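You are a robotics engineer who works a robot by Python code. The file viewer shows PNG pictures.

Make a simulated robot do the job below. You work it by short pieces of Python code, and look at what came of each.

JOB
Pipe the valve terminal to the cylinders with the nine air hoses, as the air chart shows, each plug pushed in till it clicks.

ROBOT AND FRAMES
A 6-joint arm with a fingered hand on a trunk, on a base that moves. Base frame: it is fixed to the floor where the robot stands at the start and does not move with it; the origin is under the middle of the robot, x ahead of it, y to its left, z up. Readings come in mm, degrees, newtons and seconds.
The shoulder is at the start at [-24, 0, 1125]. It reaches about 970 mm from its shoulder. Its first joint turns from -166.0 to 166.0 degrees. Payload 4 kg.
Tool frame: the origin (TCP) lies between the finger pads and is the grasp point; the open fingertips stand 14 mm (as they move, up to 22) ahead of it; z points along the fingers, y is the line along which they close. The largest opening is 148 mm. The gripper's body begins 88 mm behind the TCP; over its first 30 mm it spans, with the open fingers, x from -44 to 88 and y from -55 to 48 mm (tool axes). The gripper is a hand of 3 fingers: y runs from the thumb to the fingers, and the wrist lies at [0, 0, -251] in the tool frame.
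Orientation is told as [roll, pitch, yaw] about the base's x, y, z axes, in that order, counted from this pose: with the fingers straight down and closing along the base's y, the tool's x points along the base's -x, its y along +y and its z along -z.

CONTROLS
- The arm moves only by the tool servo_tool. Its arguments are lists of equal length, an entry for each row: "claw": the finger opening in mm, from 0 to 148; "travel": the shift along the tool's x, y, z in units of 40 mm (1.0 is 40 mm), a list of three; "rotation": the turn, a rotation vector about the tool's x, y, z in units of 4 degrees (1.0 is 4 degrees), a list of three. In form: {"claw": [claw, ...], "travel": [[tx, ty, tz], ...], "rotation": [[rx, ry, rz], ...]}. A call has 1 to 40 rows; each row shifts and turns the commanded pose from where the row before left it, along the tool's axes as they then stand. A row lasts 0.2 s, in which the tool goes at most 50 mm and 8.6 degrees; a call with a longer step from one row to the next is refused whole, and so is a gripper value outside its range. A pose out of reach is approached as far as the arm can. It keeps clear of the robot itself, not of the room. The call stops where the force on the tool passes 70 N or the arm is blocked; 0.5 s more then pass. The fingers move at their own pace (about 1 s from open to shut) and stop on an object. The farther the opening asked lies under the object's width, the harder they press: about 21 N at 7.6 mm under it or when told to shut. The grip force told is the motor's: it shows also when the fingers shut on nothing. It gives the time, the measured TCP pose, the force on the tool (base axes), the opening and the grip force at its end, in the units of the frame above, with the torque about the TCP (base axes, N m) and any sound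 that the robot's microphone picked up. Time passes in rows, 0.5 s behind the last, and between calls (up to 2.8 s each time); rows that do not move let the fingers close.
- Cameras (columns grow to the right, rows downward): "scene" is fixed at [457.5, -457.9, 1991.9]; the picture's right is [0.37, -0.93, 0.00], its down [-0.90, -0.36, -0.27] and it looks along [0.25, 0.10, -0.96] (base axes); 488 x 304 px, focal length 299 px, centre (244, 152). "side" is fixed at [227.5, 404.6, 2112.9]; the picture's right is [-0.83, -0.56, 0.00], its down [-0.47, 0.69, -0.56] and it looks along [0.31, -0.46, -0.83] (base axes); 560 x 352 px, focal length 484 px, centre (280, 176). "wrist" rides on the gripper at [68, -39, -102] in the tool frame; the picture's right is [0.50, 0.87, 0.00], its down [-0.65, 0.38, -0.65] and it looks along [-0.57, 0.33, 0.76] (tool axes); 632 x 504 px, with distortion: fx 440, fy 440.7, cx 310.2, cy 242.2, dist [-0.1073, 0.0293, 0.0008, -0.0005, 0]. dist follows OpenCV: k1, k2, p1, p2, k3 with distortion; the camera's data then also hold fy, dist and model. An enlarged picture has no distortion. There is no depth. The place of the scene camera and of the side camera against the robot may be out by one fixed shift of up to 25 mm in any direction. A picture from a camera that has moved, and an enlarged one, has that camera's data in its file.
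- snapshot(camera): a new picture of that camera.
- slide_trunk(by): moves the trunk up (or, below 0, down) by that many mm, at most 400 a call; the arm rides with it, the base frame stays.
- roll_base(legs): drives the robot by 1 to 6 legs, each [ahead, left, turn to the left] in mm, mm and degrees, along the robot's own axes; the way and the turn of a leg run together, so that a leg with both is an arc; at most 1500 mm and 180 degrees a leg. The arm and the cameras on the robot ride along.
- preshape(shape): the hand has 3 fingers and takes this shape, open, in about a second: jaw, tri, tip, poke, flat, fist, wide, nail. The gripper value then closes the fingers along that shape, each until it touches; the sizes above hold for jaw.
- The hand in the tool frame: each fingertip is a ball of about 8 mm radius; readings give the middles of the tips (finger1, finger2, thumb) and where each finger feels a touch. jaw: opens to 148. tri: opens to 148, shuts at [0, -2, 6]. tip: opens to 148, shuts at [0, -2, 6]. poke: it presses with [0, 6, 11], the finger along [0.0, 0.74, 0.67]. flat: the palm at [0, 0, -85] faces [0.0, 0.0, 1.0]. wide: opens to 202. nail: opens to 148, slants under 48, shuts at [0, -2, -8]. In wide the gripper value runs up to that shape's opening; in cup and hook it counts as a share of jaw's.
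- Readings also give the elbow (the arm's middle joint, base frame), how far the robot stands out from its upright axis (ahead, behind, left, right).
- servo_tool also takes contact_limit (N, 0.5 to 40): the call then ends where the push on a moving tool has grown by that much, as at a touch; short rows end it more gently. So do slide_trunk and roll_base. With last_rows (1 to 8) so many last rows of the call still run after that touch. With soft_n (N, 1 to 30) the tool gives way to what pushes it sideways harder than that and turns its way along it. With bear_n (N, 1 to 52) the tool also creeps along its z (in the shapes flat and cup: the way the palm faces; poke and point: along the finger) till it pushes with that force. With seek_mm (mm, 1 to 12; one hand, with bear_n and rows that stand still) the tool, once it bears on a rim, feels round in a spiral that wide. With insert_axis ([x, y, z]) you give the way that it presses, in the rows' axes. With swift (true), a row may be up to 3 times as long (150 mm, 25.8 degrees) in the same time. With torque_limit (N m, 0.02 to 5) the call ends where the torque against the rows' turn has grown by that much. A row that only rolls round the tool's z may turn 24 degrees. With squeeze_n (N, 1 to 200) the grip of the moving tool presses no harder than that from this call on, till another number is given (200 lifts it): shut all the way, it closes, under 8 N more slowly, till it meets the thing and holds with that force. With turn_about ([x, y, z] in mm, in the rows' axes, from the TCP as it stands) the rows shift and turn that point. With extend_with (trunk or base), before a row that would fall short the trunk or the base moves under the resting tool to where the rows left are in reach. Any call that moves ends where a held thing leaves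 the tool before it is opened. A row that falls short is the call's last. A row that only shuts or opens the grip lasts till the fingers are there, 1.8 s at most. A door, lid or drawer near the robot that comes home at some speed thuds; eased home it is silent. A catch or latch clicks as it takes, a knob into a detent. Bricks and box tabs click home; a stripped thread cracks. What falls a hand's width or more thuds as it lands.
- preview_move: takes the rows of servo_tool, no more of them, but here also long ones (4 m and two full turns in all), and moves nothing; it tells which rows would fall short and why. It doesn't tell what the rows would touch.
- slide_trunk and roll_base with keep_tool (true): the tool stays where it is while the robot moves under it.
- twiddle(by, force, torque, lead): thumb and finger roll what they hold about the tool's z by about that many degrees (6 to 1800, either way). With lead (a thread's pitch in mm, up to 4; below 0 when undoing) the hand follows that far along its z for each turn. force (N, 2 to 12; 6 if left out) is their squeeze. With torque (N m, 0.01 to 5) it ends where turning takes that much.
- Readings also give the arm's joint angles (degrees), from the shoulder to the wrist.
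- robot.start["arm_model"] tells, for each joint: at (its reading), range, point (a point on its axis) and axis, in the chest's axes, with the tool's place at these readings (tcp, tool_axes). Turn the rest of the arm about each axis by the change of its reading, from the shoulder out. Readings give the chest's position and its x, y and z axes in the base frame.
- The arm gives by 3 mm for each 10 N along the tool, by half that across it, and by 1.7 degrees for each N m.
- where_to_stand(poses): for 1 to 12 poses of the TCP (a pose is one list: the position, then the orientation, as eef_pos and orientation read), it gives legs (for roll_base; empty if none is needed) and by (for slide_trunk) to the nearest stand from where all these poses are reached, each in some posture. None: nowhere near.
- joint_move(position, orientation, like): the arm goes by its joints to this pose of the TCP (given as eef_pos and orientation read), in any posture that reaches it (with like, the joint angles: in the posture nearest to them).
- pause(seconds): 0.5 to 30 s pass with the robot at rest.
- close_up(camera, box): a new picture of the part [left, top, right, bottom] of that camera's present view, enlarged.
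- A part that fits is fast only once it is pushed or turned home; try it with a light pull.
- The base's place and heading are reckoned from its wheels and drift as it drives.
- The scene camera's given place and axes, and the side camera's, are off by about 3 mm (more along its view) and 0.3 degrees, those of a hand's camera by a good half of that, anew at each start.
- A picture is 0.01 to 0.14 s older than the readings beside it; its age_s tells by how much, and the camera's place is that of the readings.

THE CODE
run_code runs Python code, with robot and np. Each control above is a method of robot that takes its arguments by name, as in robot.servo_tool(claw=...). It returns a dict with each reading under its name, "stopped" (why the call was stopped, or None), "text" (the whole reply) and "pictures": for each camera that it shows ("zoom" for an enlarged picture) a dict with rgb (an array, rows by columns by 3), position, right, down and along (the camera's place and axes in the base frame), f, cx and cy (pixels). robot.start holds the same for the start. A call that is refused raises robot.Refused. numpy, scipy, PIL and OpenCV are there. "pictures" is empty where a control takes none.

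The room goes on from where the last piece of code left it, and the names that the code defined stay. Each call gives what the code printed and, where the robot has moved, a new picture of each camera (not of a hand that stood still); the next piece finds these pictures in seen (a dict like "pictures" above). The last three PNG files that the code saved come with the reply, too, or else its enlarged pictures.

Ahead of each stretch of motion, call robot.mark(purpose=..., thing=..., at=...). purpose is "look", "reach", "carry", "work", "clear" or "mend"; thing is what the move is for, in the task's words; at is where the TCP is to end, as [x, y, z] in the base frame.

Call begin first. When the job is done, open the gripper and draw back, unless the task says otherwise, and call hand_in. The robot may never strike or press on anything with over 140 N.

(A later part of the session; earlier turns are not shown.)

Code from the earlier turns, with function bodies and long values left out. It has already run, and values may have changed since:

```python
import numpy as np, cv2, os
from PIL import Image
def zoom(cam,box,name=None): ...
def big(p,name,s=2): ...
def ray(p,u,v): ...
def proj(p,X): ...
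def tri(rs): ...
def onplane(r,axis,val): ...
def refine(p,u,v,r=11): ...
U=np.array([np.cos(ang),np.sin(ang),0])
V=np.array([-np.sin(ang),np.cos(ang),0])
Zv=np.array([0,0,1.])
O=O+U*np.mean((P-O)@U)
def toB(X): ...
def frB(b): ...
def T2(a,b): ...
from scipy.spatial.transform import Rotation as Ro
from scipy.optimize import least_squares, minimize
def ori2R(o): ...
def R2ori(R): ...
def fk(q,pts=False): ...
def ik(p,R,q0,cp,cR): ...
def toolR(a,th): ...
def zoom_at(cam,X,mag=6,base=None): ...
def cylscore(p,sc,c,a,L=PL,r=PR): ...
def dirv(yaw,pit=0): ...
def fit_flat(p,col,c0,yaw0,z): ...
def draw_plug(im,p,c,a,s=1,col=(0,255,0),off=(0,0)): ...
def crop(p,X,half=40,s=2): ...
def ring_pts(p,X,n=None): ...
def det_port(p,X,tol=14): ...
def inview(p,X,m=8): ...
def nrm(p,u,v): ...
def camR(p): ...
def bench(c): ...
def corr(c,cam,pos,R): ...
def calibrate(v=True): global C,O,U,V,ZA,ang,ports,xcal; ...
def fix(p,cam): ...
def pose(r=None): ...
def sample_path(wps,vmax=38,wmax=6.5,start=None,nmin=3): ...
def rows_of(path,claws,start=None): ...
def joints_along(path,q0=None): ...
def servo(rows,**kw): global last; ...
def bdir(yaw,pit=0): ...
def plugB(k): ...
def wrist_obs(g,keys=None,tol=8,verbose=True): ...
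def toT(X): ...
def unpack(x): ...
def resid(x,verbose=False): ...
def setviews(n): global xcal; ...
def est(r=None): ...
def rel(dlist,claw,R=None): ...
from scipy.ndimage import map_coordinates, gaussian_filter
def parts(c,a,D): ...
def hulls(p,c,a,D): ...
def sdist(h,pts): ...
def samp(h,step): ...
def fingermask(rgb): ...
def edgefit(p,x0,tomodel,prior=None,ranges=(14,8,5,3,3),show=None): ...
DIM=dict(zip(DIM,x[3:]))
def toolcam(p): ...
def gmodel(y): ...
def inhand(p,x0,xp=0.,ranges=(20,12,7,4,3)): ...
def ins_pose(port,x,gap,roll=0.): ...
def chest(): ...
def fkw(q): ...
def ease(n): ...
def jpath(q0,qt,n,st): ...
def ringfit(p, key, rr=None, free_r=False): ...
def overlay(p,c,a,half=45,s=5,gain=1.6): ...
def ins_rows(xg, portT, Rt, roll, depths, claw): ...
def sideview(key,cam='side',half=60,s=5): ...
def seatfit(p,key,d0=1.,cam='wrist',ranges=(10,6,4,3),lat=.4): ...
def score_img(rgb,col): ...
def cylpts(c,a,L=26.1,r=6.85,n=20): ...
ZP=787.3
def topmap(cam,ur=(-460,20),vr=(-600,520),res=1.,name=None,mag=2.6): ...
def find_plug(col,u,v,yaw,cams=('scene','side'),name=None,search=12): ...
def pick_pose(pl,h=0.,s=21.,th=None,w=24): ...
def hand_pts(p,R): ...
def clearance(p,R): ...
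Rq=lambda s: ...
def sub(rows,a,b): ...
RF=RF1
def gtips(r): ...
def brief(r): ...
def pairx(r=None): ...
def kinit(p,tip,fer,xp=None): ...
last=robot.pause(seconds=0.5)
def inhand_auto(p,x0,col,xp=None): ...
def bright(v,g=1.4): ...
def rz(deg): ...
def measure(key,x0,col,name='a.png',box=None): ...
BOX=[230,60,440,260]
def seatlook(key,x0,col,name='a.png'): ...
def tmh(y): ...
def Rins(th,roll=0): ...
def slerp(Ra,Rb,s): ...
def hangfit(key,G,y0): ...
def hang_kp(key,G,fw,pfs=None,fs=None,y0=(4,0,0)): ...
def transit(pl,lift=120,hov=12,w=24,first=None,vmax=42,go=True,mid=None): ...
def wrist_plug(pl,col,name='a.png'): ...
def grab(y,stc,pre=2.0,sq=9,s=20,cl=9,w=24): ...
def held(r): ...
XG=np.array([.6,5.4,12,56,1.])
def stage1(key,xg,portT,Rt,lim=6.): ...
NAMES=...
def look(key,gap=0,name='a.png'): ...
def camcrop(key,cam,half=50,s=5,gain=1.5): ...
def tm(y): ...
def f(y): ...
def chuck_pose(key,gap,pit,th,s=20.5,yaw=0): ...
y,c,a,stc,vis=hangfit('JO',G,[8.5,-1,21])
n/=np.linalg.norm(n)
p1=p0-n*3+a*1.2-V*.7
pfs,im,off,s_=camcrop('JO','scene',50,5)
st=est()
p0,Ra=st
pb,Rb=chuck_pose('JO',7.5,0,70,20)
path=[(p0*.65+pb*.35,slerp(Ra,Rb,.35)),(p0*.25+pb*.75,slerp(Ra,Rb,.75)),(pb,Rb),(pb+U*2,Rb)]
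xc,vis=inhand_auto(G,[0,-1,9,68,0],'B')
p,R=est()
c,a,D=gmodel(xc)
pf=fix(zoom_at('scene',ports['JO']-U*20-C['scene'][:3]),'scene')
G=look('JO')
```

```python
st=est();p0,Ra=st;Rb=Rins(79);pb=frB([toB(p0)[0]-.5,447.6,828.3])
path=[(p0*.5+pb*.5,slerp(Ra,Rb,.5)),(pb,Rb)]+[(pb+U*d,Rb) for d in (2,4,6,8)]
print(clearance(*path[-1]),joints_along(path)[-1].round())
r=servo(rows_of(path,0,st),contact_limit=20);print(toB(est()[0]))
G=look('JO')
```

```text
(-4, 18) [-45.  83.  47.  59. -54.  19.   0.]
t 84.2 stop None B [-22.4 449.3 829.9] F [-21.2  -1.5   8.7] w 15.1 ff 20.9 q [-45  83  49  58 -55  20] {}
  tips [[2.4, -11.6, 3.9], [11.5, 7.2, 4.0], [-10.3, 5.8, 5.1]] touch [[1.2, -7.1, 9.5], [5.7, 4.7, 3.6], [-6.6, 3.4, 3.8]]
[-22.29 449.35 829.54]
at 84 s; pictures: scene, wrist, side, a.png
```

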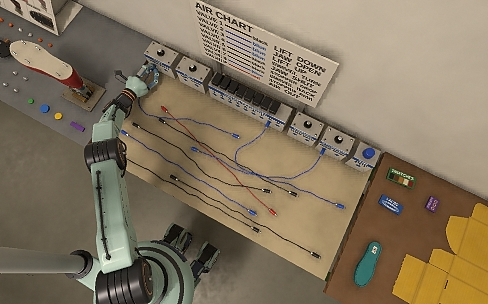

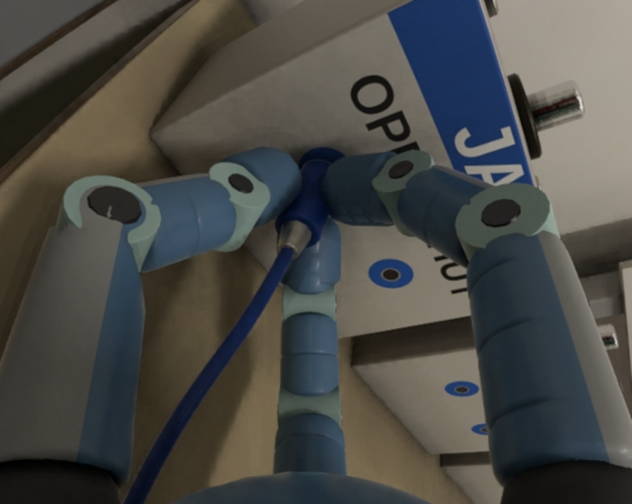

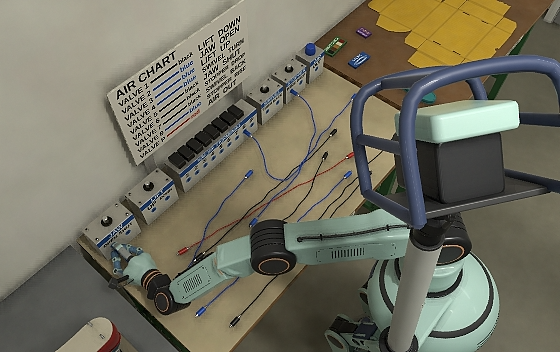

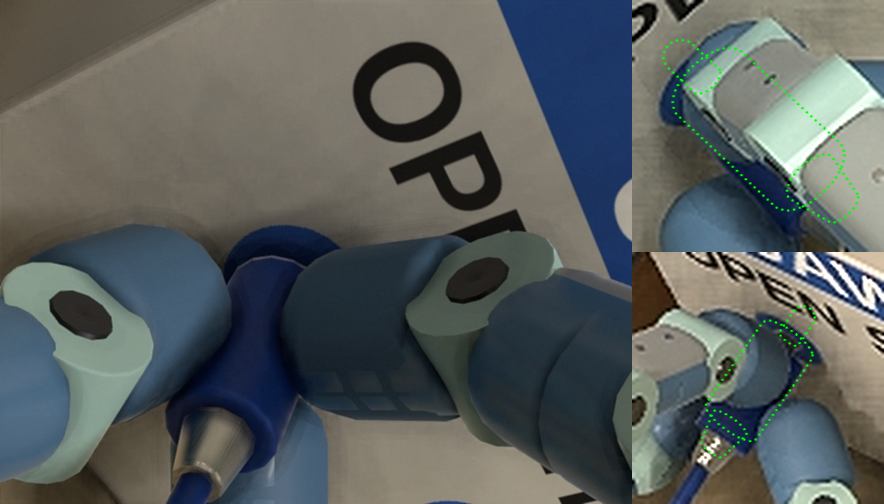

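```python
pfs,im,off,s_=camcrop('JO','scene',50,5)
G=zoom('wrist',[250,120,390,270]);xr,X0,Rt,e,T=ringfit(zoom('wrist',[320,210,460,340]),'JS');sft=Rt@(xr[:3]-X0);print('JS ring vs reading',toB(O+sft))
pf=fix(G,'wrist');v=bright(G['rgb'],1.8);t=np.linspace(0,6.28,60)
for rr in (9,3.2):
    for q in proj(pf,ports['JO']+sft+rr*(np.outer(np.cos(t),V)+np.outer(np.sin(t),Zv))): cv2.circle(v,tuple(((q-.5)*16).astype(int)),10,(255,0,0),-1,cv2.LINE_AA,4)
for h in hulls(pf,ports['JO']+sft-U*(13+2.5),U,DIM):
    for q in samp(h,7)[0]: cv2.circle(v,tuple(((q-.5)*16).astype(int)),10,(0,255,0),-1,cv2.LINE_AA,4)
Image.fromarray(np.hstack([v[:500],overlay(pfs,ports['JO']-U*15.5,U,50,5,1.5)[1]])).save('a.png')
```

```text
JS ring vs reading [ 1.02 -0.06  0.78]
at 84 s; pictures: a.png
```

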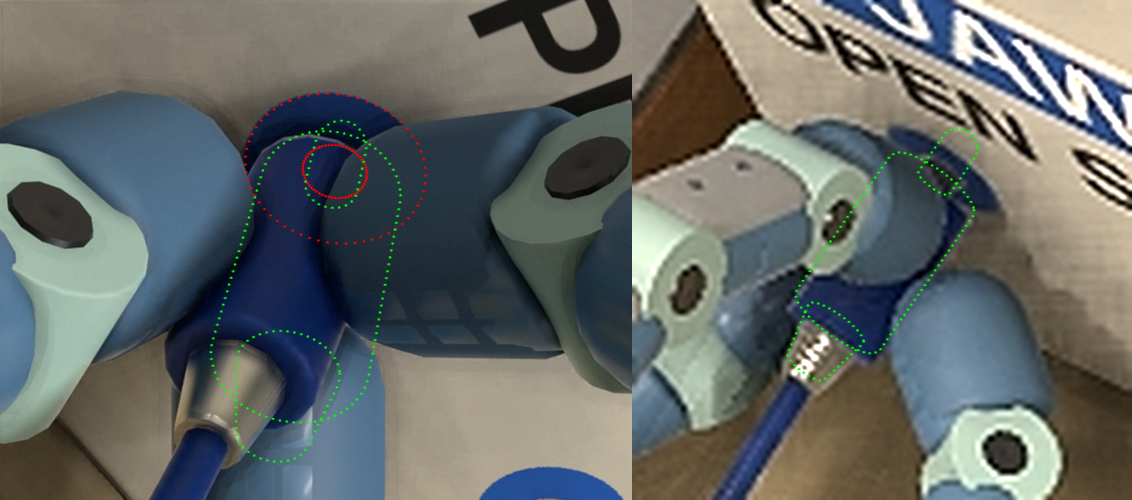

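```python
u0,v0=proj(pfs,ports['JO']-U*15.5)[0];fs=np.array([int(u0-50),int(v0-50)])+np.array([803-632,383])/5
y,c,a,stc,vis=hang_kp('JO',G,np.array([207,443.]),pfs,fs,(2.5,0,5))
Image.fromarray(np.hstack([bright(vis,1.8)[:500],overlay(pfs,c-y[3]*U-y[4]*V-y[5]*Zv,a,50,5,1.5)[1]])).save('a.png');print(toB(O+stc[1][:,2]),last['wrist_torque'])
```

```text
kp [ 3.3 -2.7  6.8  0.5  0.3  0.3]
hang [ 3.8 -2.5  6.6  0.3  1.   0.9] [0.4 0.3 0.3 0.4 0.2 0.2] [0.79, 0.3, 0.37] [9, 43, 12] in grip [ 0.4 -0.1  5.8] [ 0.05 -0.3   0.95]
[ 0.98  0.01 -0.19] [-0.03, -0.13, 0.0]
at 84 s; pictures: a.png
```

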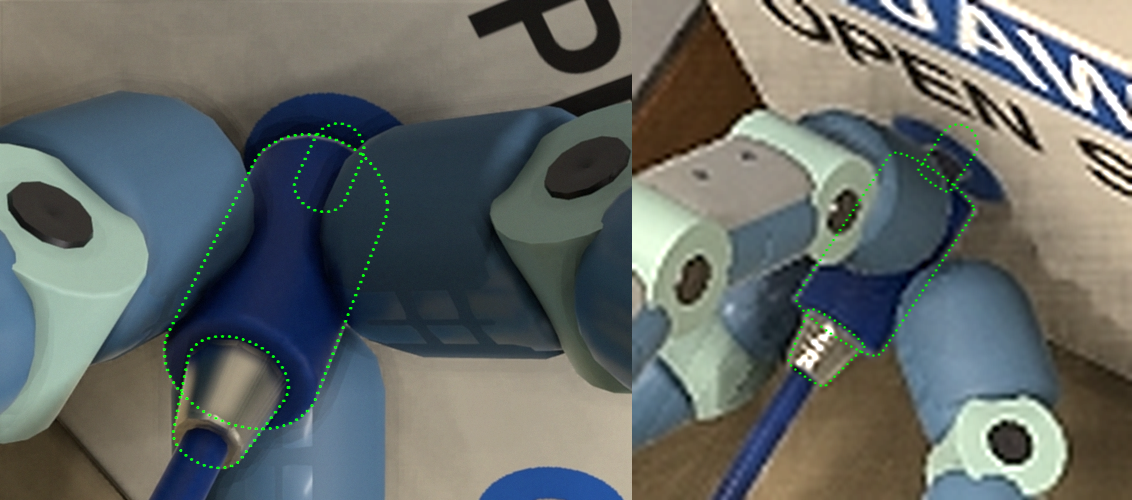

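```python
r=servo(rel([Zv*1.5-V*.6,Zv*1.5-V*.6,Zv*1.2,[0,0,0],[0,0,0]],0));print(toB(est()[0]),r['wrist_torque'])
G=look('JO')
```

```text
t 85.2 stop None B [-18.1 447.8 829.9] F [-14.5   1.   -0. ] w 15.6 ff 20.9 q [-45  82  49  59 -54  20] {'heard': 'snap'}
  tips [[1.5, -11.5, 3.4], [9.2, 6.2, 4.0], [-10.3, 5.8, 5.1]] touch [[0.6, -7.0, 6.3], [6.0, 3.9, 2.6], [-6.7, 3.3, 3.1]]
[-18.64 448.21 829.69] [-0.01, 0.07, 0.02]
at 85 s; pictures: scene, wrist, side, a.png
```

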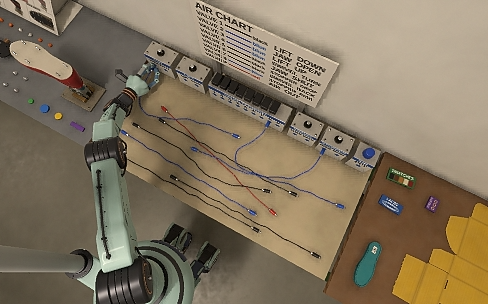

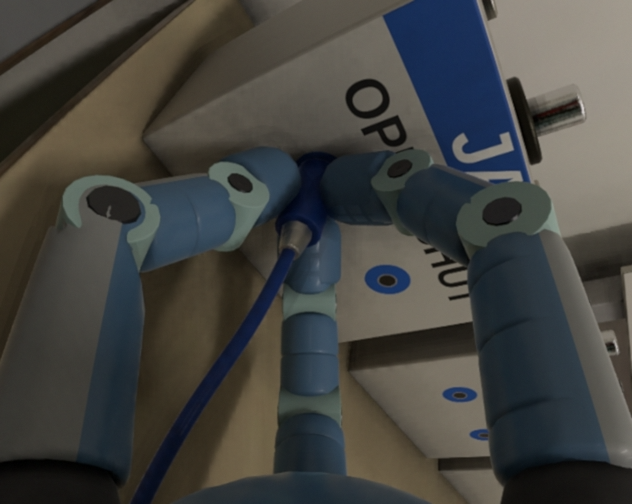

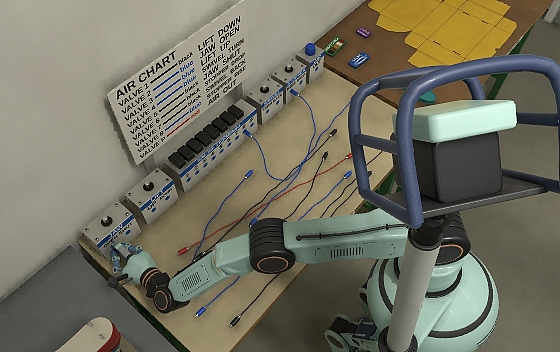

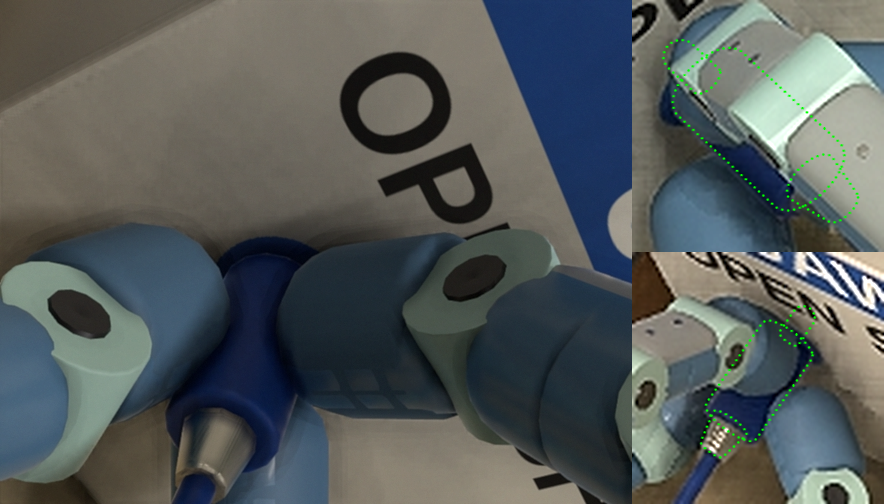

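```python
def pull(force=4.5):
    F=toB(O+np.array(last.get('mean force',last['contact_force'])));d=(force-F[0])*.6
    n=max(2,int(np.ceil(d/4)));r=servo(rel([-U*d/n]*n+[[0,0,0]]*2,0))
    return toB(O+np.array(r['mean force']))[0]
f_=pull()
pl=find_plug('B',-110,-8,-87,name='b.png')
robot.mark(purpose='reach',thing='right plug of the second blue hose',at=pick_pose(pl,0,s=18.5)[0].tolist())
if f_>2:
    r=transit(pl)
    y,stc=wrist_plug(pl,'B');topmap('side',name='b.png')
```

```text
t 86.3 stop None B [-20.1 445.6 831.1] F [ 8.7  3.7 -1.2] w 14.6 ff 20.7 q [-45  81  51  58 -55  21] {}
  tips [[0.7, -10.9, 2.7], [9.4, 5.8, 3.9], [-10.9, 5.5, 4.7]] touch [[0.6, -5.5, 4.7], [5.7, 4.1, 3.5], [-7.0, 4.3, 3.8]]
scene [-109.   -10.7  -84.8] fill 0.7 edge [-109.   -10.6  -84.8] [1.28, 0.15, 0.24] [6, 20, 3]
side [-109.   -11.   -85.6] fill 0.69 edge [-109.   -10.5  -85.2] [0.1, 0.03, 0.49] [5, 26, 3]
17 jmin [-50.  59.  50.  58. -75.  19.   0.] jmax [-21.  82.  74. 121. -55.  24.   0.] dq [4. 5. 8. 9. 3. 3. 0.] clear 24 69
t 90.2 stop None B [-115.7   -4.1  809.6] F [0.  0.6 0.4] w 23.4 ff 0.1 q [-21  66  68 121 -74  22] {}
  tips [[0.3, -20.1, 5.9], [16.7, 10.5, 5.9], [-17.3, 10.9, 6.2]] touch []
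[-115.3   -3.9  810.1] [-109.7   -2.8  812. ]
wrist plug [-108.5  -10.4  -85.6    0.8] [0.1 0.2 0.1 0.3] [0.49, 0.03, 0.03] [29, 86, 17] vs [-109.   -10.5  -85. ]
at 90 s; pictures: scene, wrist, side, a.png, b.png
```

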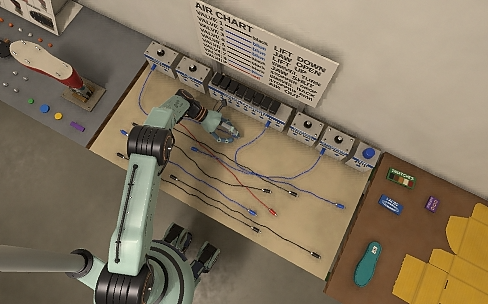

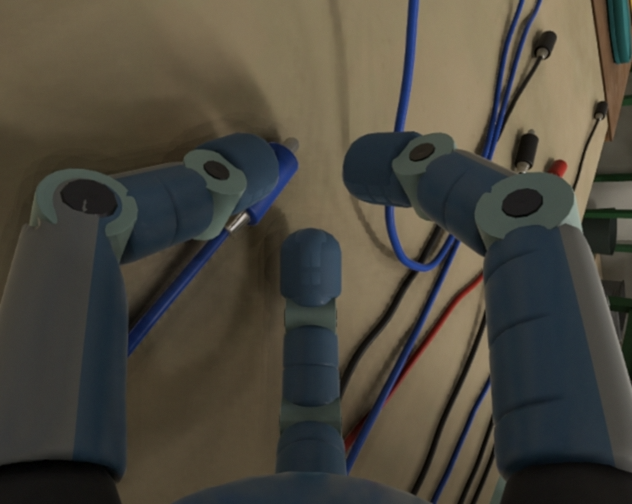

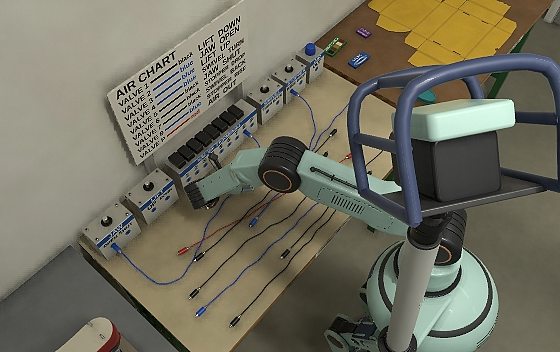

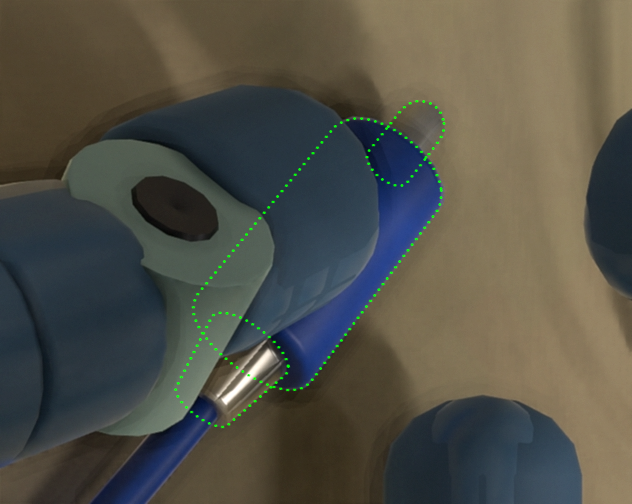

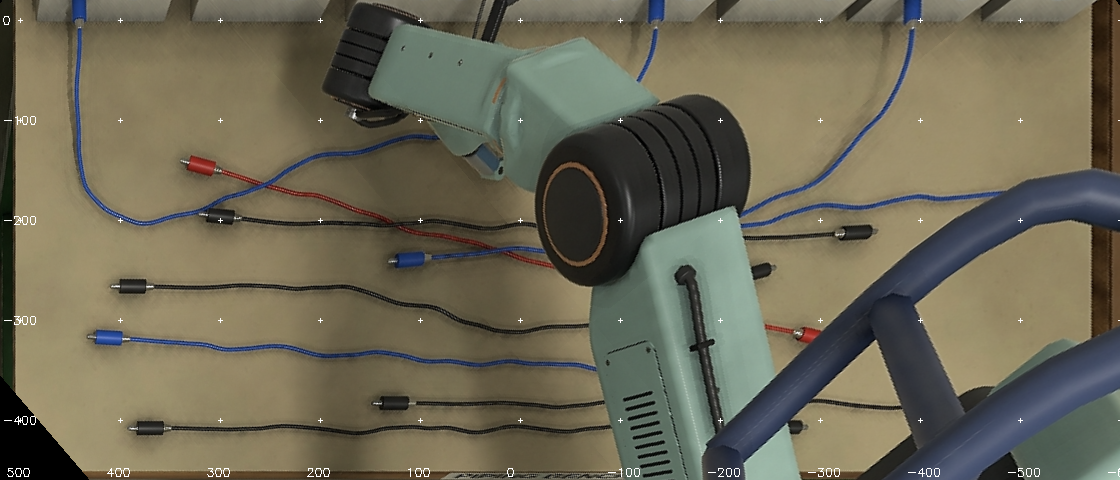

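```python
def grab(y,stc,pre=2.0,sq=5.5,s=18.5,cl=9,w=24):
    pt,Rt=pick_pose(y,y[3] if len(y)>3 else 0,s=s);p0,Ra=stc;d=pt-p0;dh=d*[1,1,0];big_=np.linalg.norm(dh)>3
    path=[(p0+dh*.7+Zv*d[2]*(.05 if big_ else .25),slerp(Ra,Rt,.6)),(p0+dh+Zv*d[2]*(.4 if big_ else .6),Rt),(pt+Zv*1.5,Rt),(pt-Zv*pre*.4,Rt)]
    servo(rows_of(path,w,stc),contact_limit=8)
    return servo(rel([-Zv*pre*.6,[0,0,0],[0,0,0]],[15,cl,cl]),squeeze_n=sq)
def carry(key,x,mids,gap=11,vmax=36,go=True):
    st=est();p0,Ra=st;pt,Rt=ins_pose(key,x,gap)
    rv=Ro.from_matrix(Rt@Ra.T).as_rotvec();Rs=lambda f:Ro.from_rotvec(rv*f).as_matrix()@Ra
    wp=[(p0+Zv*18,Ra)]+[(frB(m[:3]),Rs(m[3])) for m in mids]+[(pt-U*16+Zv*8,Rs(.97)),(pt,Rt)]
    path,fr=sample_path(wp,vmax=vmax,wmax=7.5,start=st);J=joints_along(path)
    print(len(path),'jmin',J.min(0).round(),'jmax',J.max(0).round(),'dq',np.abs(np.diff(J,axis=0)).max(0).round(),'clear',min(clearance(*q)[0] for q in path))
    if not go: return
    assert J[:,6].max()<1 and np.abs(np.diff(J,axis=0)).max()<25
    robot.mark(purpose='carry',thing='hose plug for '+NAMES[key],at=pt.tolist())
    return servo(rows_of(path,9,st))
r=grab(y,stc)
G=zoom('wrist',BOX);xa,v1=inhand_auto(G,XG,'B');Image.fromarray(bright(v1)).save('b.png')
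if held(r):
    r=carry('2',xa,[(-105,30,860,.4),(-85,90,862,.8)])
    xg,portT,Rt=measure('2',xa,'B')
```

```text
t 91.3 stop None B [-110.    -4.4  800.6] F [-0.1 -0.6  1.3] w 23.4 ff 0.1 q [-21  68  66 121 -74  22] {}
  tips [[0.3, -20.1, 5.9], [16.7, 10.5, 5.9], [-17.3, 10.9, 6.2]] touch [None, None, [-15.8, 15.1, 14.8]]
t 92.4 stop None B [-109.9   -3.6  799.5] F [0.2 0.4 0.4] w 13.3 ff 3.3 q [-21  68  66 121 -74  22] {}
  tips [[0.4, -10.4, 3.6], [14.6, 6.6, 5.9], [-12.1, 6.4, 5.7]] touch [None, [8.0, 8.0, 7.1], [-6.2, 7.7, 5.8]]
inhand [ 1.14  4.75 13.58 56.24 -1.99] sd [0.28 0.2  0.46 0.59 0.42] [0.42, 0.51, 0.02] [14, 42, 24] tip [ 0.36 -7.65 32.14]
14 jmin [-24.  46.  66.  27. -75.  21.   0.] jmax [-17.  67. 110. 121. -41.  46.   0.] dq [ 2.  4.  8. 11.  5.  3.  0.] clear 17
t 95.7 stop None B [-40.8 114.9 840.1] F [-0.3 -0.3  0. ] w 12.7 ff 5.2 q [-18  50 105  28 -40  45] {}
  tips [[-0.7, -5.8, 1.7], [12.9, 5.9, 5.3], [-12.1, 6.4, 5.7]] touch [None, [7.1, 7.3, 5.3], [-6.5, 7.4, 7.2]]
inhand [ 1.37  4.56 14.3  52.65 -0.4 ] sd [0.25 0.18 0.43 0.54 0.38] [0.36, 0.45, 0.08] [19, 29, 25] tip [ 1.22 -8.99 32.06]
ring-vs-reading [0.3 1.  3.1] err 0.15 112 port-tip [ 9.71 -1.03  1.29] dir [ 1.   -0.03  0.06]
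at 96 s; pictures: scene, wrist, side, b.png, a.png
```

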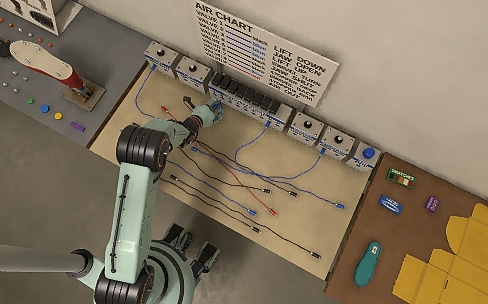

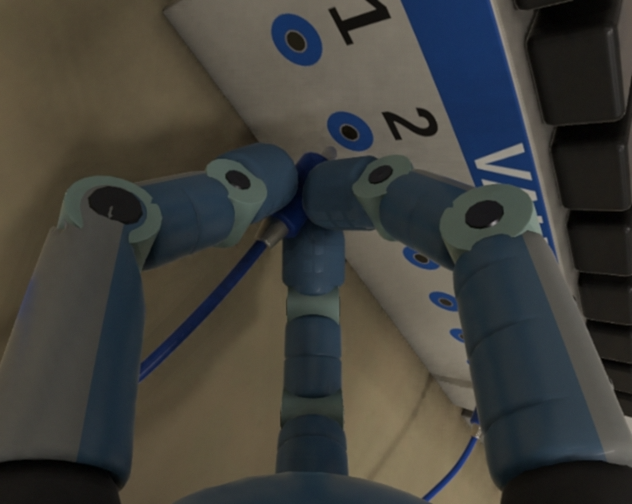

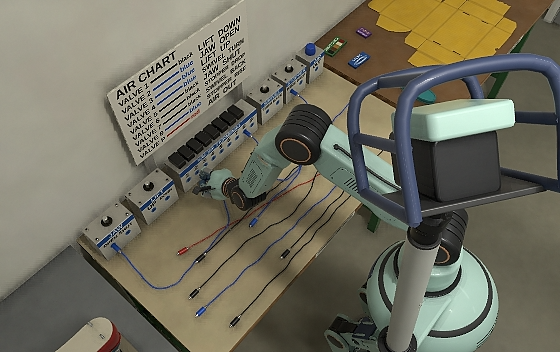

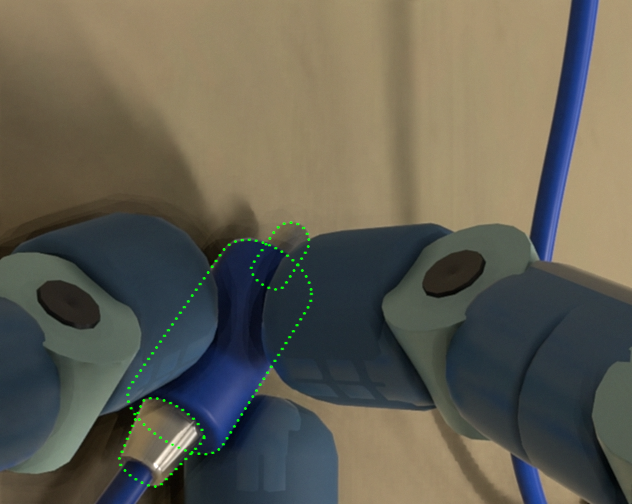

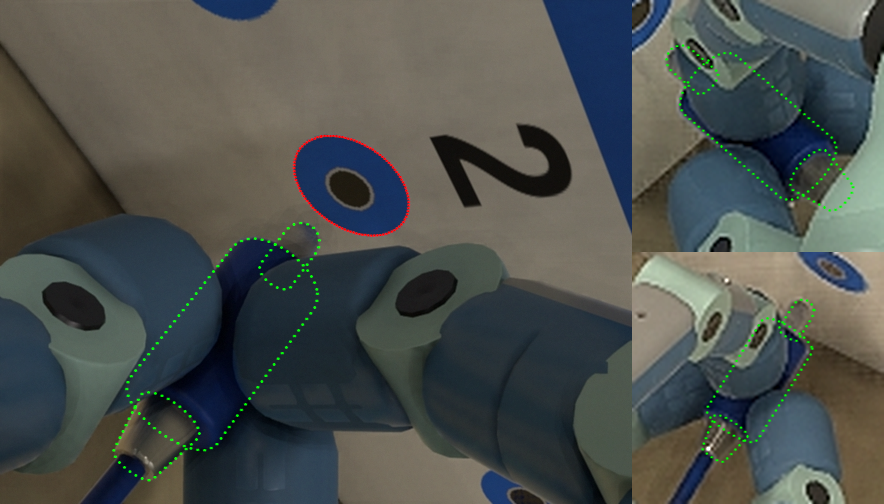

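```python
def approach(xg,portT,Rt,gap):
    rows,path=ins_rows(xg,portT,Rt,0,[-gap],9);return servo(rows)
robot.mark(purpose='work',thing='blue hose plug into VALVE 2',at=(est()[0]+U*19).tolist())
r=approach(xg,portT,Rt,3.)
xg,portT,Rt=measure('2',xg,'B')
G=zoom('wrist',[220,0,400,130]);xr,X0,R_,e,T=ringfit(G,'1');print('ring1-vs-reading',toB(O+R_@(xr[:3]-X0)),'port2 by ring1 - used',toB(O+R_@(xr[:3]-portT))-[0,37,0])
```

```text
t 96.7 stop None B [-34.6 111.7 844.1] F [ 0.6 -0.3  1.1] w 12.8 ff 5.6 q [-16  49 103  26 -34  45] {}
  tips [[-0.7, -5.8, 1.7], [13.4, 8.0, 6.3], [-11.3, 5.4, 6.3]] touch [None, [7.5, 8.7, 6.1], [-7.0, 8.2, 7.3]]
inhand [ 1.96  5.33 15.31 50.59 -0.91] sd [0.25 0.18 0.44 0.72 0.48] [0.97, 0.32, 0.16] [19, 29, 23] tip [ 1.61 -8.85 32.56]
ring-vs-reading [0.6 0.5 1.2] err 0.12 81 port-tip [ 2.67  1.24 -0.27] dir [1.   0.02 0.04]
ring1-vs-reading [0.76 0.19 0.94] port2 by ring1 - used [-0.05 -0.18 -0.02]
at 97 s; pictures: scene, wrist, side, a.png
```

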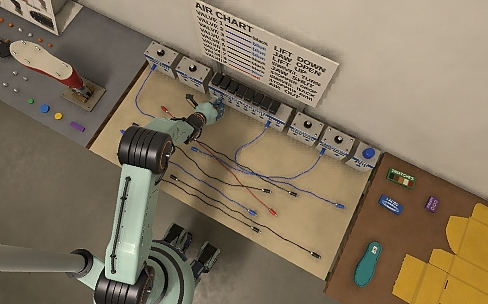

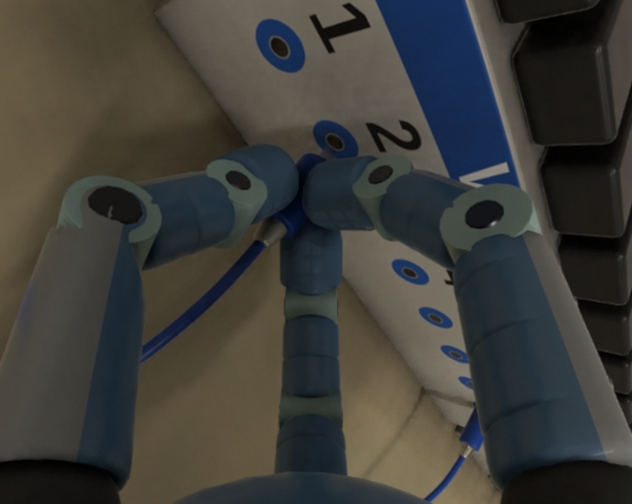

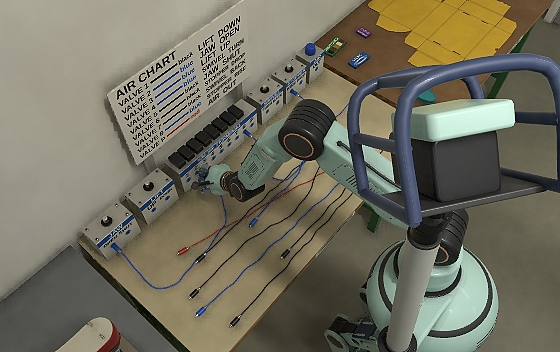

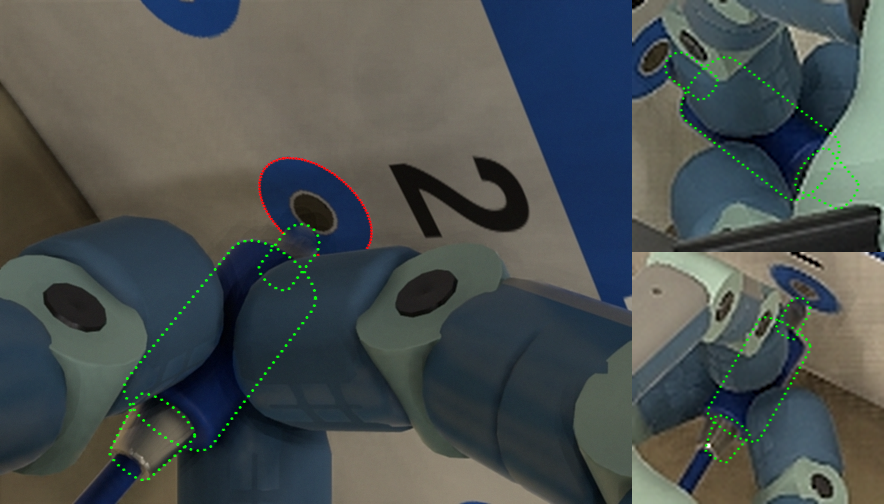

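```python
def edge_targets(p,im,fm,c,a,D,rg,step=4,gmin=.07):
    hs=hulls(p,c,a,D);T=[];H,W_=fm.shape;mm=p['f']/np.linalg.norm(c-p['position'])
    for i,h in enumerate(hs):
        pt,n=samp(h,step);ok=np.ones(len(pt),bool)
        for j,h2 in enumerate(hs):
            if j!=i: ok&=sdist(h2,pt)>max(1.2,.3*mm)
        if i==2:
            e=proj(p,[c-a*(D['L']/2+D['fl']),c-a*(D['L']/2+D['fl']+10)]);dn=(e[1]-e[0])/np.linalg.norm(e[1]-e[0])
            ok&=~((n@dn>.3)&(np.abs((pt-e[0])@[-dn[1],dn[0]])<2.4*mm))
        pt,n=pt[ok],n[ok]
        if len(pt)==0:T.append(np.zeros((0,2)));continue
        ts=np.arange(-rg,rg+.1,.25);q=pt[:,None]+ts[None,:,None]*n[:,None]-.5
        pr=np.stack([map_coordinates(im[...,k],[q[...,1],q[...,0]],order=1,mode='nearest') for k in range(3)],-1)
        g=gaussian_filter(2*np.linalg.norm(np.gradient(pr,axis=1),axis=2),(0,1.5))*np.exp(-.5*(ts/rg/1.5)**2)
        fq=fm[np.clip(q[...,1].round().astype(int),0,H-1),np.clip(q[...,0].round().astype(int),0,W_-1)];g[fq]=0
        k=g.argmax(1);ok=(g.max(1)>gmin)&(k>0)&(k<len(ts)-1)&(fq.mean(1)<.3)&(pt[:,0]>4)&(pt[:,0]<W_-4)&(pt[:,1]>4)&(pt[:,1]<H-4)
        T.append((pt+ts[k][:,None]*n)[ok])
    return T
def fmask_small(rgb):
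    im=gaussian_filter(rgb.astype(np.float32),(.7,.7,0));r,g,b=im[...,0],im[...,1],im[...,2];s=r+g+b+1
    m=((b-r)/s>.04)&((b-g)/s<.13)&((g-r)/s>.035);m|=((g-r)/s>.015)&(g>b)
    m=cv2.morphologyEx(m.astype(np.uint8),cv2.MORPH_OPEN,np.ones((5,5)));return cv2.dilate(m,np.ones((3,3)))>0
def occluded(p,X,st):
    # share of the line of sight that runs through the hand's model
    p0,R=st;o=p['position'];d=X-o;L=np.linalg.norm(d);d/=L
    segs=[]
    for an in (30,150,-90):
        e=np.array([np.cos(np.radians(an)),np.sin(np.radians(an)),0]);P=[e*30+[0,0,-12],e*46+[0,0,-42],e*42+[0,0,-95]]
        segs+=[(P[i]*(1-t)+P[i+1]*t,10) for i in range(2) for t in np.linspace(0,1,5)]
    segs+=[(np.array([0,0,-115.]),52),(np.array([72,-42,-108.]),20),(np.array([55,-32,-120.]),12),(np.array([0,0,-170.]),38),(np.array([0,0,-210.]),42),(np.array([0,0,-251.]),58)]
    return any(np.linalg.norm(np.cross(p0+R@x-o,d))<r and (p0+R@x-o)@d<L for x,r in segs)
def multifit(key,G,x,portT,Rt,name='a.png'):
    q=toolcam(G);Wv=dict(G);Wv['position']=ports[key]+Rt@(q['position']-portT)
    for k in ('right','down','along'): Wv[k]=Rt@q[k]
    tcp=ports[key]-Rt@portT;tm=lambda y:(tcp+Rt@gmodel(y)[0],Rt@gmodel(y)[1],DIM)
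    views=[(Wv,gaussian_filter(np.sqrt(G['rgb'].astype(np.float32)),(.9,.9,0)),cv2.dilate(fingermask(G['rgb']).astype(np.uint8),np.ones((7,7)))>0,(5,4,3),1.5,4,False)]
    for cam in ('side','scene'):
        pf=fix(zoom_at(cam,ports[key]-U*20-C[cam][:3]),cam)
        views.append((pf,gaussian_filter(np.sqrt(pf['rgb'].astype(np.float32)),(.5,.5,0)),fmask_small(pf['rgb']),(2.5,1.75,1.5),.6,1.5,True))
    y=np.array(x,float);xp=pairx()
    for it in range(3):
        TT=[]
        for p,im,fm,rgs,sg,step,far in views:
            c,a,D=tm(y);T=edge_targets(p,im,fm,c,a,D,rgs[it],step,.25 if far else .07)
            if far:
                T=[np.array([t for t in Ti if not occluded(p,(lambda o,d:o+d*np.linalg.norm(c-o))(*ray(p,*t)),(tcp,Rt))]).reshape(-1,2) for Ti in T]
            TT.append(T)
        def f(y):
            o=[]
            for (p,im,fm,rgs,sg,step,far),T in zip(views,TT):
                hs=hulls(p,*tm(y));o+=[sdist(h,t)/sg for h,t in zip(hs,T) if len(t)]
            o=np.concatenate(o);return np.r_[np.sign(o)*.8*np.sqrt(np.log1p((o/.8)**2)),(y[0]-xp)/.6]
        def jac(y):
            f0=f(y);return np.stack([(f(y+.02*e)-f0)/.02 for e in np.eye(len(y))],1)
        s=least_squares(f,y,jac,max_nfev=20);y=s.x
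    c,a,D=tm(y);tip=c+a*(D['L']/2+D['pl'])
    print('multi',y.round(2),np.sqrt(np.diag(np.linalg.pinv(s.jac.T@s.jac))).round(2),[sum(map(len,T)) for T in TT],'port-tip',(toB(ports[key])-toB(tip)).round(2),'dir',toB(O+a).round(3))
    vis=bright(G['rgb'])
    for h in hulls(Wv,c,a,D):
        for q in samp(h,7)[0]: cv2.circle(vis,tuple(((q-.5)*16).astype(int)),10,(0,255,0),-1,cv2.LINE_AA,4)
    tiles=[]
    for v,T in zip(views[1:],TT[1:]):
        raw,im,off=overlay(v[0],c,a,42,6,1.4)
        for t in np.concatenate(T): cv2.circle(im,tuple(((t-off)*6).astype(int)),1,(255,0,0),-1)
        tiles.append(im[:,60:440])
    Image.fromarray(np.hstack([vis[:,60:460]]+tiles)).save(name);return y
G=zoom('wrist',BOX);xm=multifit('2',G,xg,portT,Rt)
```

```text
multi [ 1.14  4.7  13.9  51.85  0.13] [0.1  0.1  0.17 0.45 0.28] [71, 14, 30] port-tip [ 3.39  0.79 -1.13] dir [ 1.   -0.    0.02]
at 97 s; pictures: a.png
```

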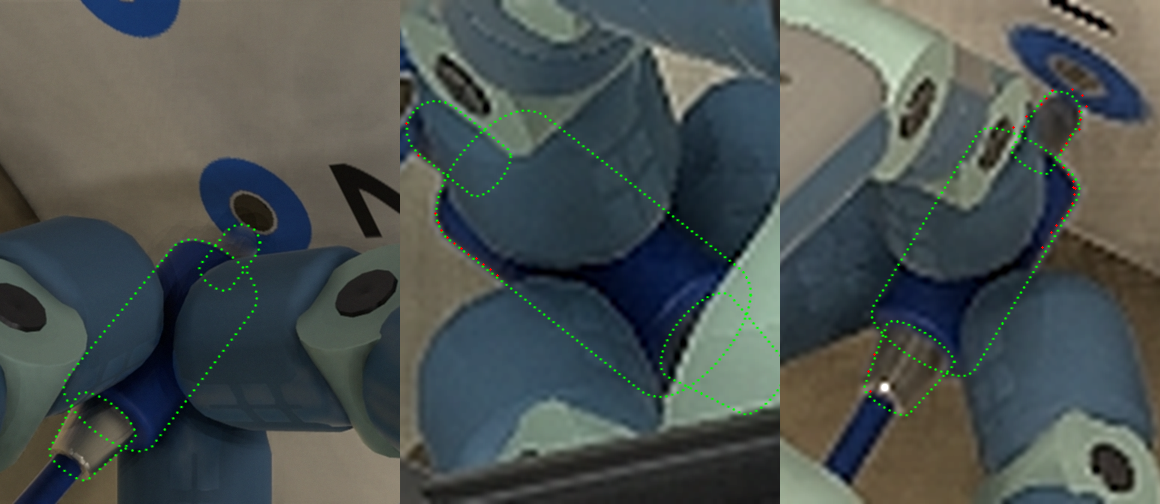

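```python
def FB(r): return toB(O+np.array(r.get('mean force',r['contact_force'])))
r=servo(rel([U*2.4+V*.8-Zv*1.1,U*2.5,U*1.5,[0,0,0],[0,0,0]],9));d=3.
ims=[bright(zoom('wrist',BOX)['rgb'])[150:,80:420]]
while FB(r)[0]>-2.5 and d<11 and not r['stopped'] and 'heard' not in r:
    F=FB(r);lat=np.where(np.abs(F[1:])>.4,F[1:]*.6,0)
    r=servo(rel([U*2+V*lat[0]+Zv*lat[1],[0,0,0],[0,0,0]],9));d+=2;print('depth',d);ims.append(bright(zoom('wrist',BOX)['rgb'])[150:,80:420])
Image.fromarray(np.hstack(ims[-4:])).save('b.png')
G=look('2',9.3-d)
```

```text
t 97.9 stop stopped in row 5: the held thing left the tool; the commanded pose is now the measured one B [-28.7 112.1 842.4] F [ 0.7 -0.8  0. ] w 10.8 ff 5.5 q [-16  49 102  26 -33  44] {'stopped in row 5': 'the held thing left the tool; the commanded pose is now the measured one'}
  tips [[-1.2, -8.2, 3.1], [5.8, 4.2, 2.9], [-8.2, 4.7, 3.8]] touch []
at 98 s; pictures: scene, wrist, side, b.png, a.png
```

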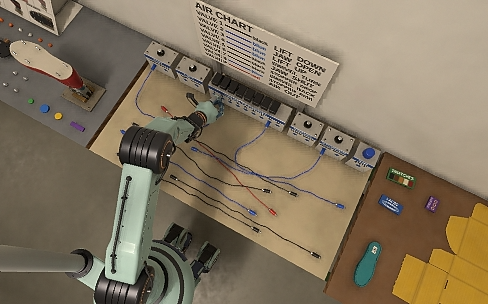

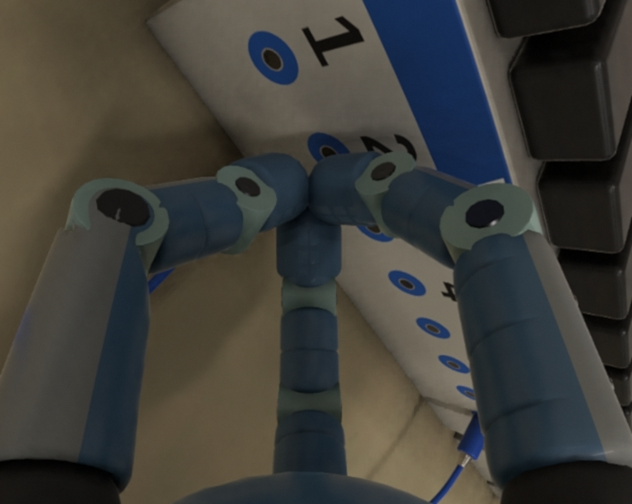

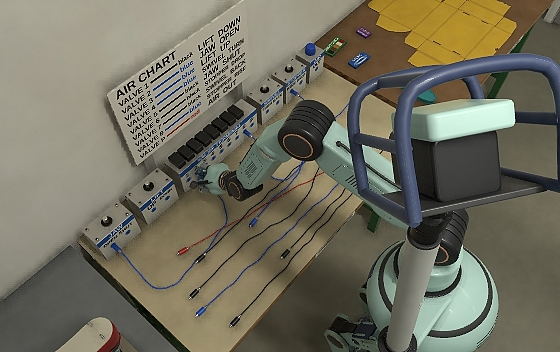

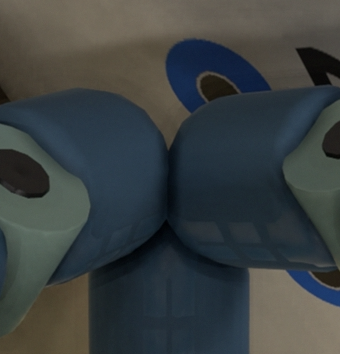

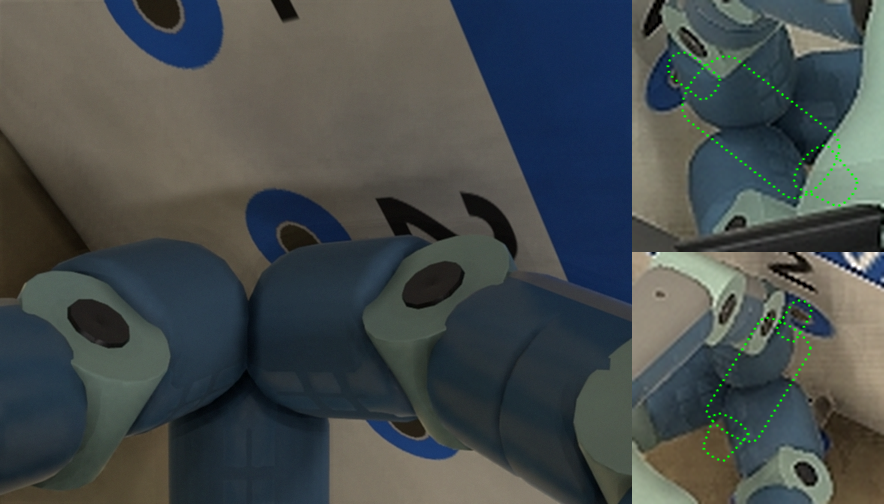

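```python
X=frB([-25,105,ZP]);t=[]
for cam in ('scene','side'):
    pf=fix(zoom_at(cam,X-C[cam][:3]),cam);im,off=crop(pf,X,110,2);t.append(bright(im,1.4))
Image.fromarray(np.hstack(t)).save('a.png')
```

```text
at 98 s; pictures: a.png
```

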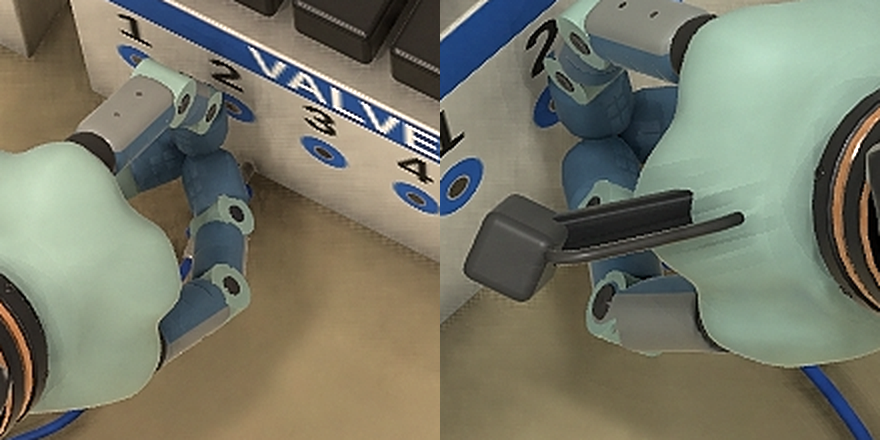

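```python
pf=fix(zoom_at('scene',X-C['scene'][:3]),'scene');u0,v0=proj(pf,X)[0];off=np.array([int(u0-110),int(v0-110)])
tp=toB(onplane(ray(pf,*(off+np.array([250,168])/2)),2,ZP));hs=toB(onplane(ray(pf,*(off+np.array([186,265])/2)),2,ZP-1));print(tp,hs)
yaw=np.degrees(np.arctan2(tp[1]-hs[1],tp[0]-hs[0]));pl=np.r_[tp[:2]-19.8*np.array([np.cos(np.radians(yaw)),np.sin(np.radians(yaw))]),yaw];print(pl)
THP=50
st=est();ph,Rh=pick_pose(pl,14,s=19,w=22)
robot.mark(purpose='mend',thing='right plug of the second blue hose',at=pick_pose(pl,0,s=18)[0].tolist())
path,fr=sample_path([(st[0]-U*6-Zv*6,st[1]),(ph,Rh)],vmax=16,start=st);print([clearance(*q) for q in path],joints_along(path)[-1].round())
r=servo(rows_of(path,22,st))
y,stc=wrist_plug(pl,'B')
```

```text
[ -1.93 105.89 787.3 ] [-45.63 107.94 786.3 ]
[-21.71 106.82  -2.68]
[(5, 40), (9, 33), (6, 22), (3, 15), (1, 13)] [-16.  52.  99.  29. -31.  44.   0.]
t 99.3 stop None B [-28.1 105.9 812.8] F [-1.   0.3  0.4] w 21.8 ff 0.1 q [-16  52  99  30 -31  44] {}
  tips [[-0.6, -18.2, 5.9], [15.7, 9.0, 6.9], [-16.3, 8.1, 6.1]] touch []
wrist plug [-21.8 107.6  -1.    1.5] [0.1 0.1 0.1 0.2] [1.02, 0.48, 0.47] [33, 88, 36] vs [-21.7 106.8  -2.7]
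at 99 s; pictures: scene, wrist, side, a.png
```

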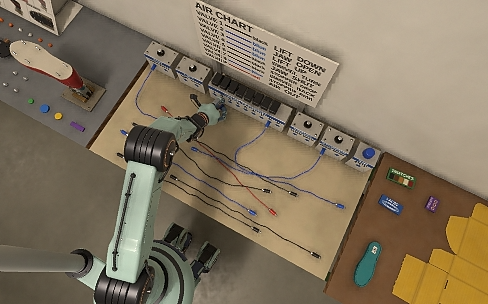

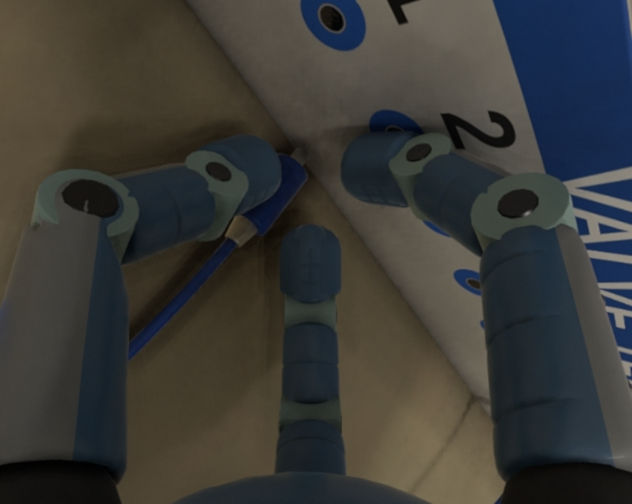

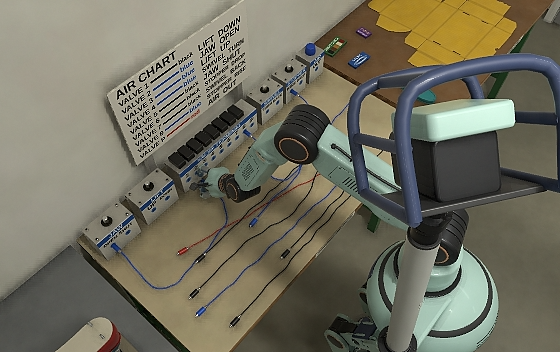

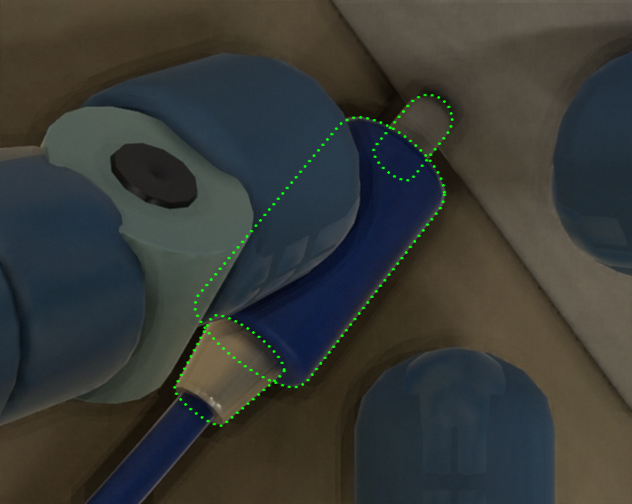

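```python
pt,Rt=pick_pose(y,y[3],s=18.5,w=22);p0,Ra=stc;d=pt-p0;dh=d*[1,1,0]
path=[(p0+dh*.6+Zv*d[2]*.25,slerp(Ra,Rt,.6)),(p0+dh+Zv*d[2]*.6,Rt),(pt+Zv*1.5,Rt),(pt-Zv*.5,Rt)]
servo(rows_of(path,22,stc),contact_limit=8)
r=servo(rel([-Zv*1.5,-U*1.5,-U*1.5],[15,5,5]),squeeze_n=200)
def state():
    G=zoom('wrist',BOX);global xa
    xa,v=inhand_auto(G,xa,'B');t=sorted([RF.T@np.array(v_) for v_ in last['fingertips']],key=lambda v:v[0]);pr=(t[0]+t[2])/2
    th=np.radians(xa[3]);up=lambda q:-(q[1]-xa[1])*np.sin(th)-(q[2]-xa[2])*np.cos(th);al=lambda q:13+(q[1]-xa[1])*np.cos(th)-(q[2]-xa[2])*np.sin(th)
    print('  pair up %.1f s %.1f; third up %.1f s %.1f'%(up(pr),al(pr),up(t[1]),al(t[1])));return bright(v)[120:,60:420]
xa=np.array([0,3,11,50,0.]);ims=[state()]
for i in range(2):
    last=robot.pause(seconds=.5);brief(last);ims.append(state())
Image.fromarray(np.hstack(ims)).save('a.png')
```

```text
t 100.5 stop None B [-26.8 107.9 802. ] F [-0.2  0.6 -0.1] w 21.8 ff 0.0 q [-15  54  98  26 -31  46] {}
  tips [[-0.6, -18.2, 5.9], [15.7, 9.0, 6.9], [-16.3, 8.1, 6.1]] touch []
t 101.6 stop None B [-30.6 107.5 799.9] F [-0.5  0.2 -0.3] w 15.4 ff 11.2 q [-15  54  99  26 -32  46] {}
  tips [[-0.5, -3.4, -0.6], [10.4, 2.8, 4.0], [-11.6, 6.3, 3.5]] touch [None, [5.9, 4.4, 8.3], [-5.3, 7.0, 6.7]]
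inhand [-0.83  4.23 12.15 52.79 -4.36] sd [0.26 0.2  0.44 0.63 0.44] [0.75, 0.43, 0.08] [24, 18, 28] tip [-2.53 -9.24 29.89]
  pair up 4.8 s 19.9; third up 13.8 s 18.5
t 102.3 stop None B [-29.8 107.9 800.5] F [ 0.4 -0.1  2.3] w 13.4 ff 20.5 q [-15  54  99  26 -32  46] {}
  tips [[-1.1, -1.3, 0.0], [9.6, 0.5, 2.4], [-8.9, 4.7, 3.7]] touch []
inhand [ 0.52  6.43 15.05 60.62 -6.26] sd [0.39 0.3  0.63 0.77 0.61] [1.1, 1.08, 0.12] [14, 5, 25] tip [-1.92 -4.46 34.4 ]
  pair up 9.2 s 21.6; third up 14.1 s 22.3
t 102.8 stop None B [-29.9 108.  800.8] F [-0.1  0.6  2.7] w 12.3 ff 14.5 q [-15  54  99  26 -32  46] {}
  tips [[-1.9, -2.3, 1.1], [9.6, 0.5, 4.4], [-9.2, 5.8, 4.1]] touch []
inhand [ -0.98   5.18  14.65  50.87 -14.01] sd [0.21 0.15 0.38 0.63 0.45] [0.41, 0.55, 0.1] [29, 21, 27] tip [-6.38 -8.5  31.47]
  pair up 8.2 s 19.8; third up 14.3 s 18.8
at 103 s; pictures: scene, wrist, side, a.png
```

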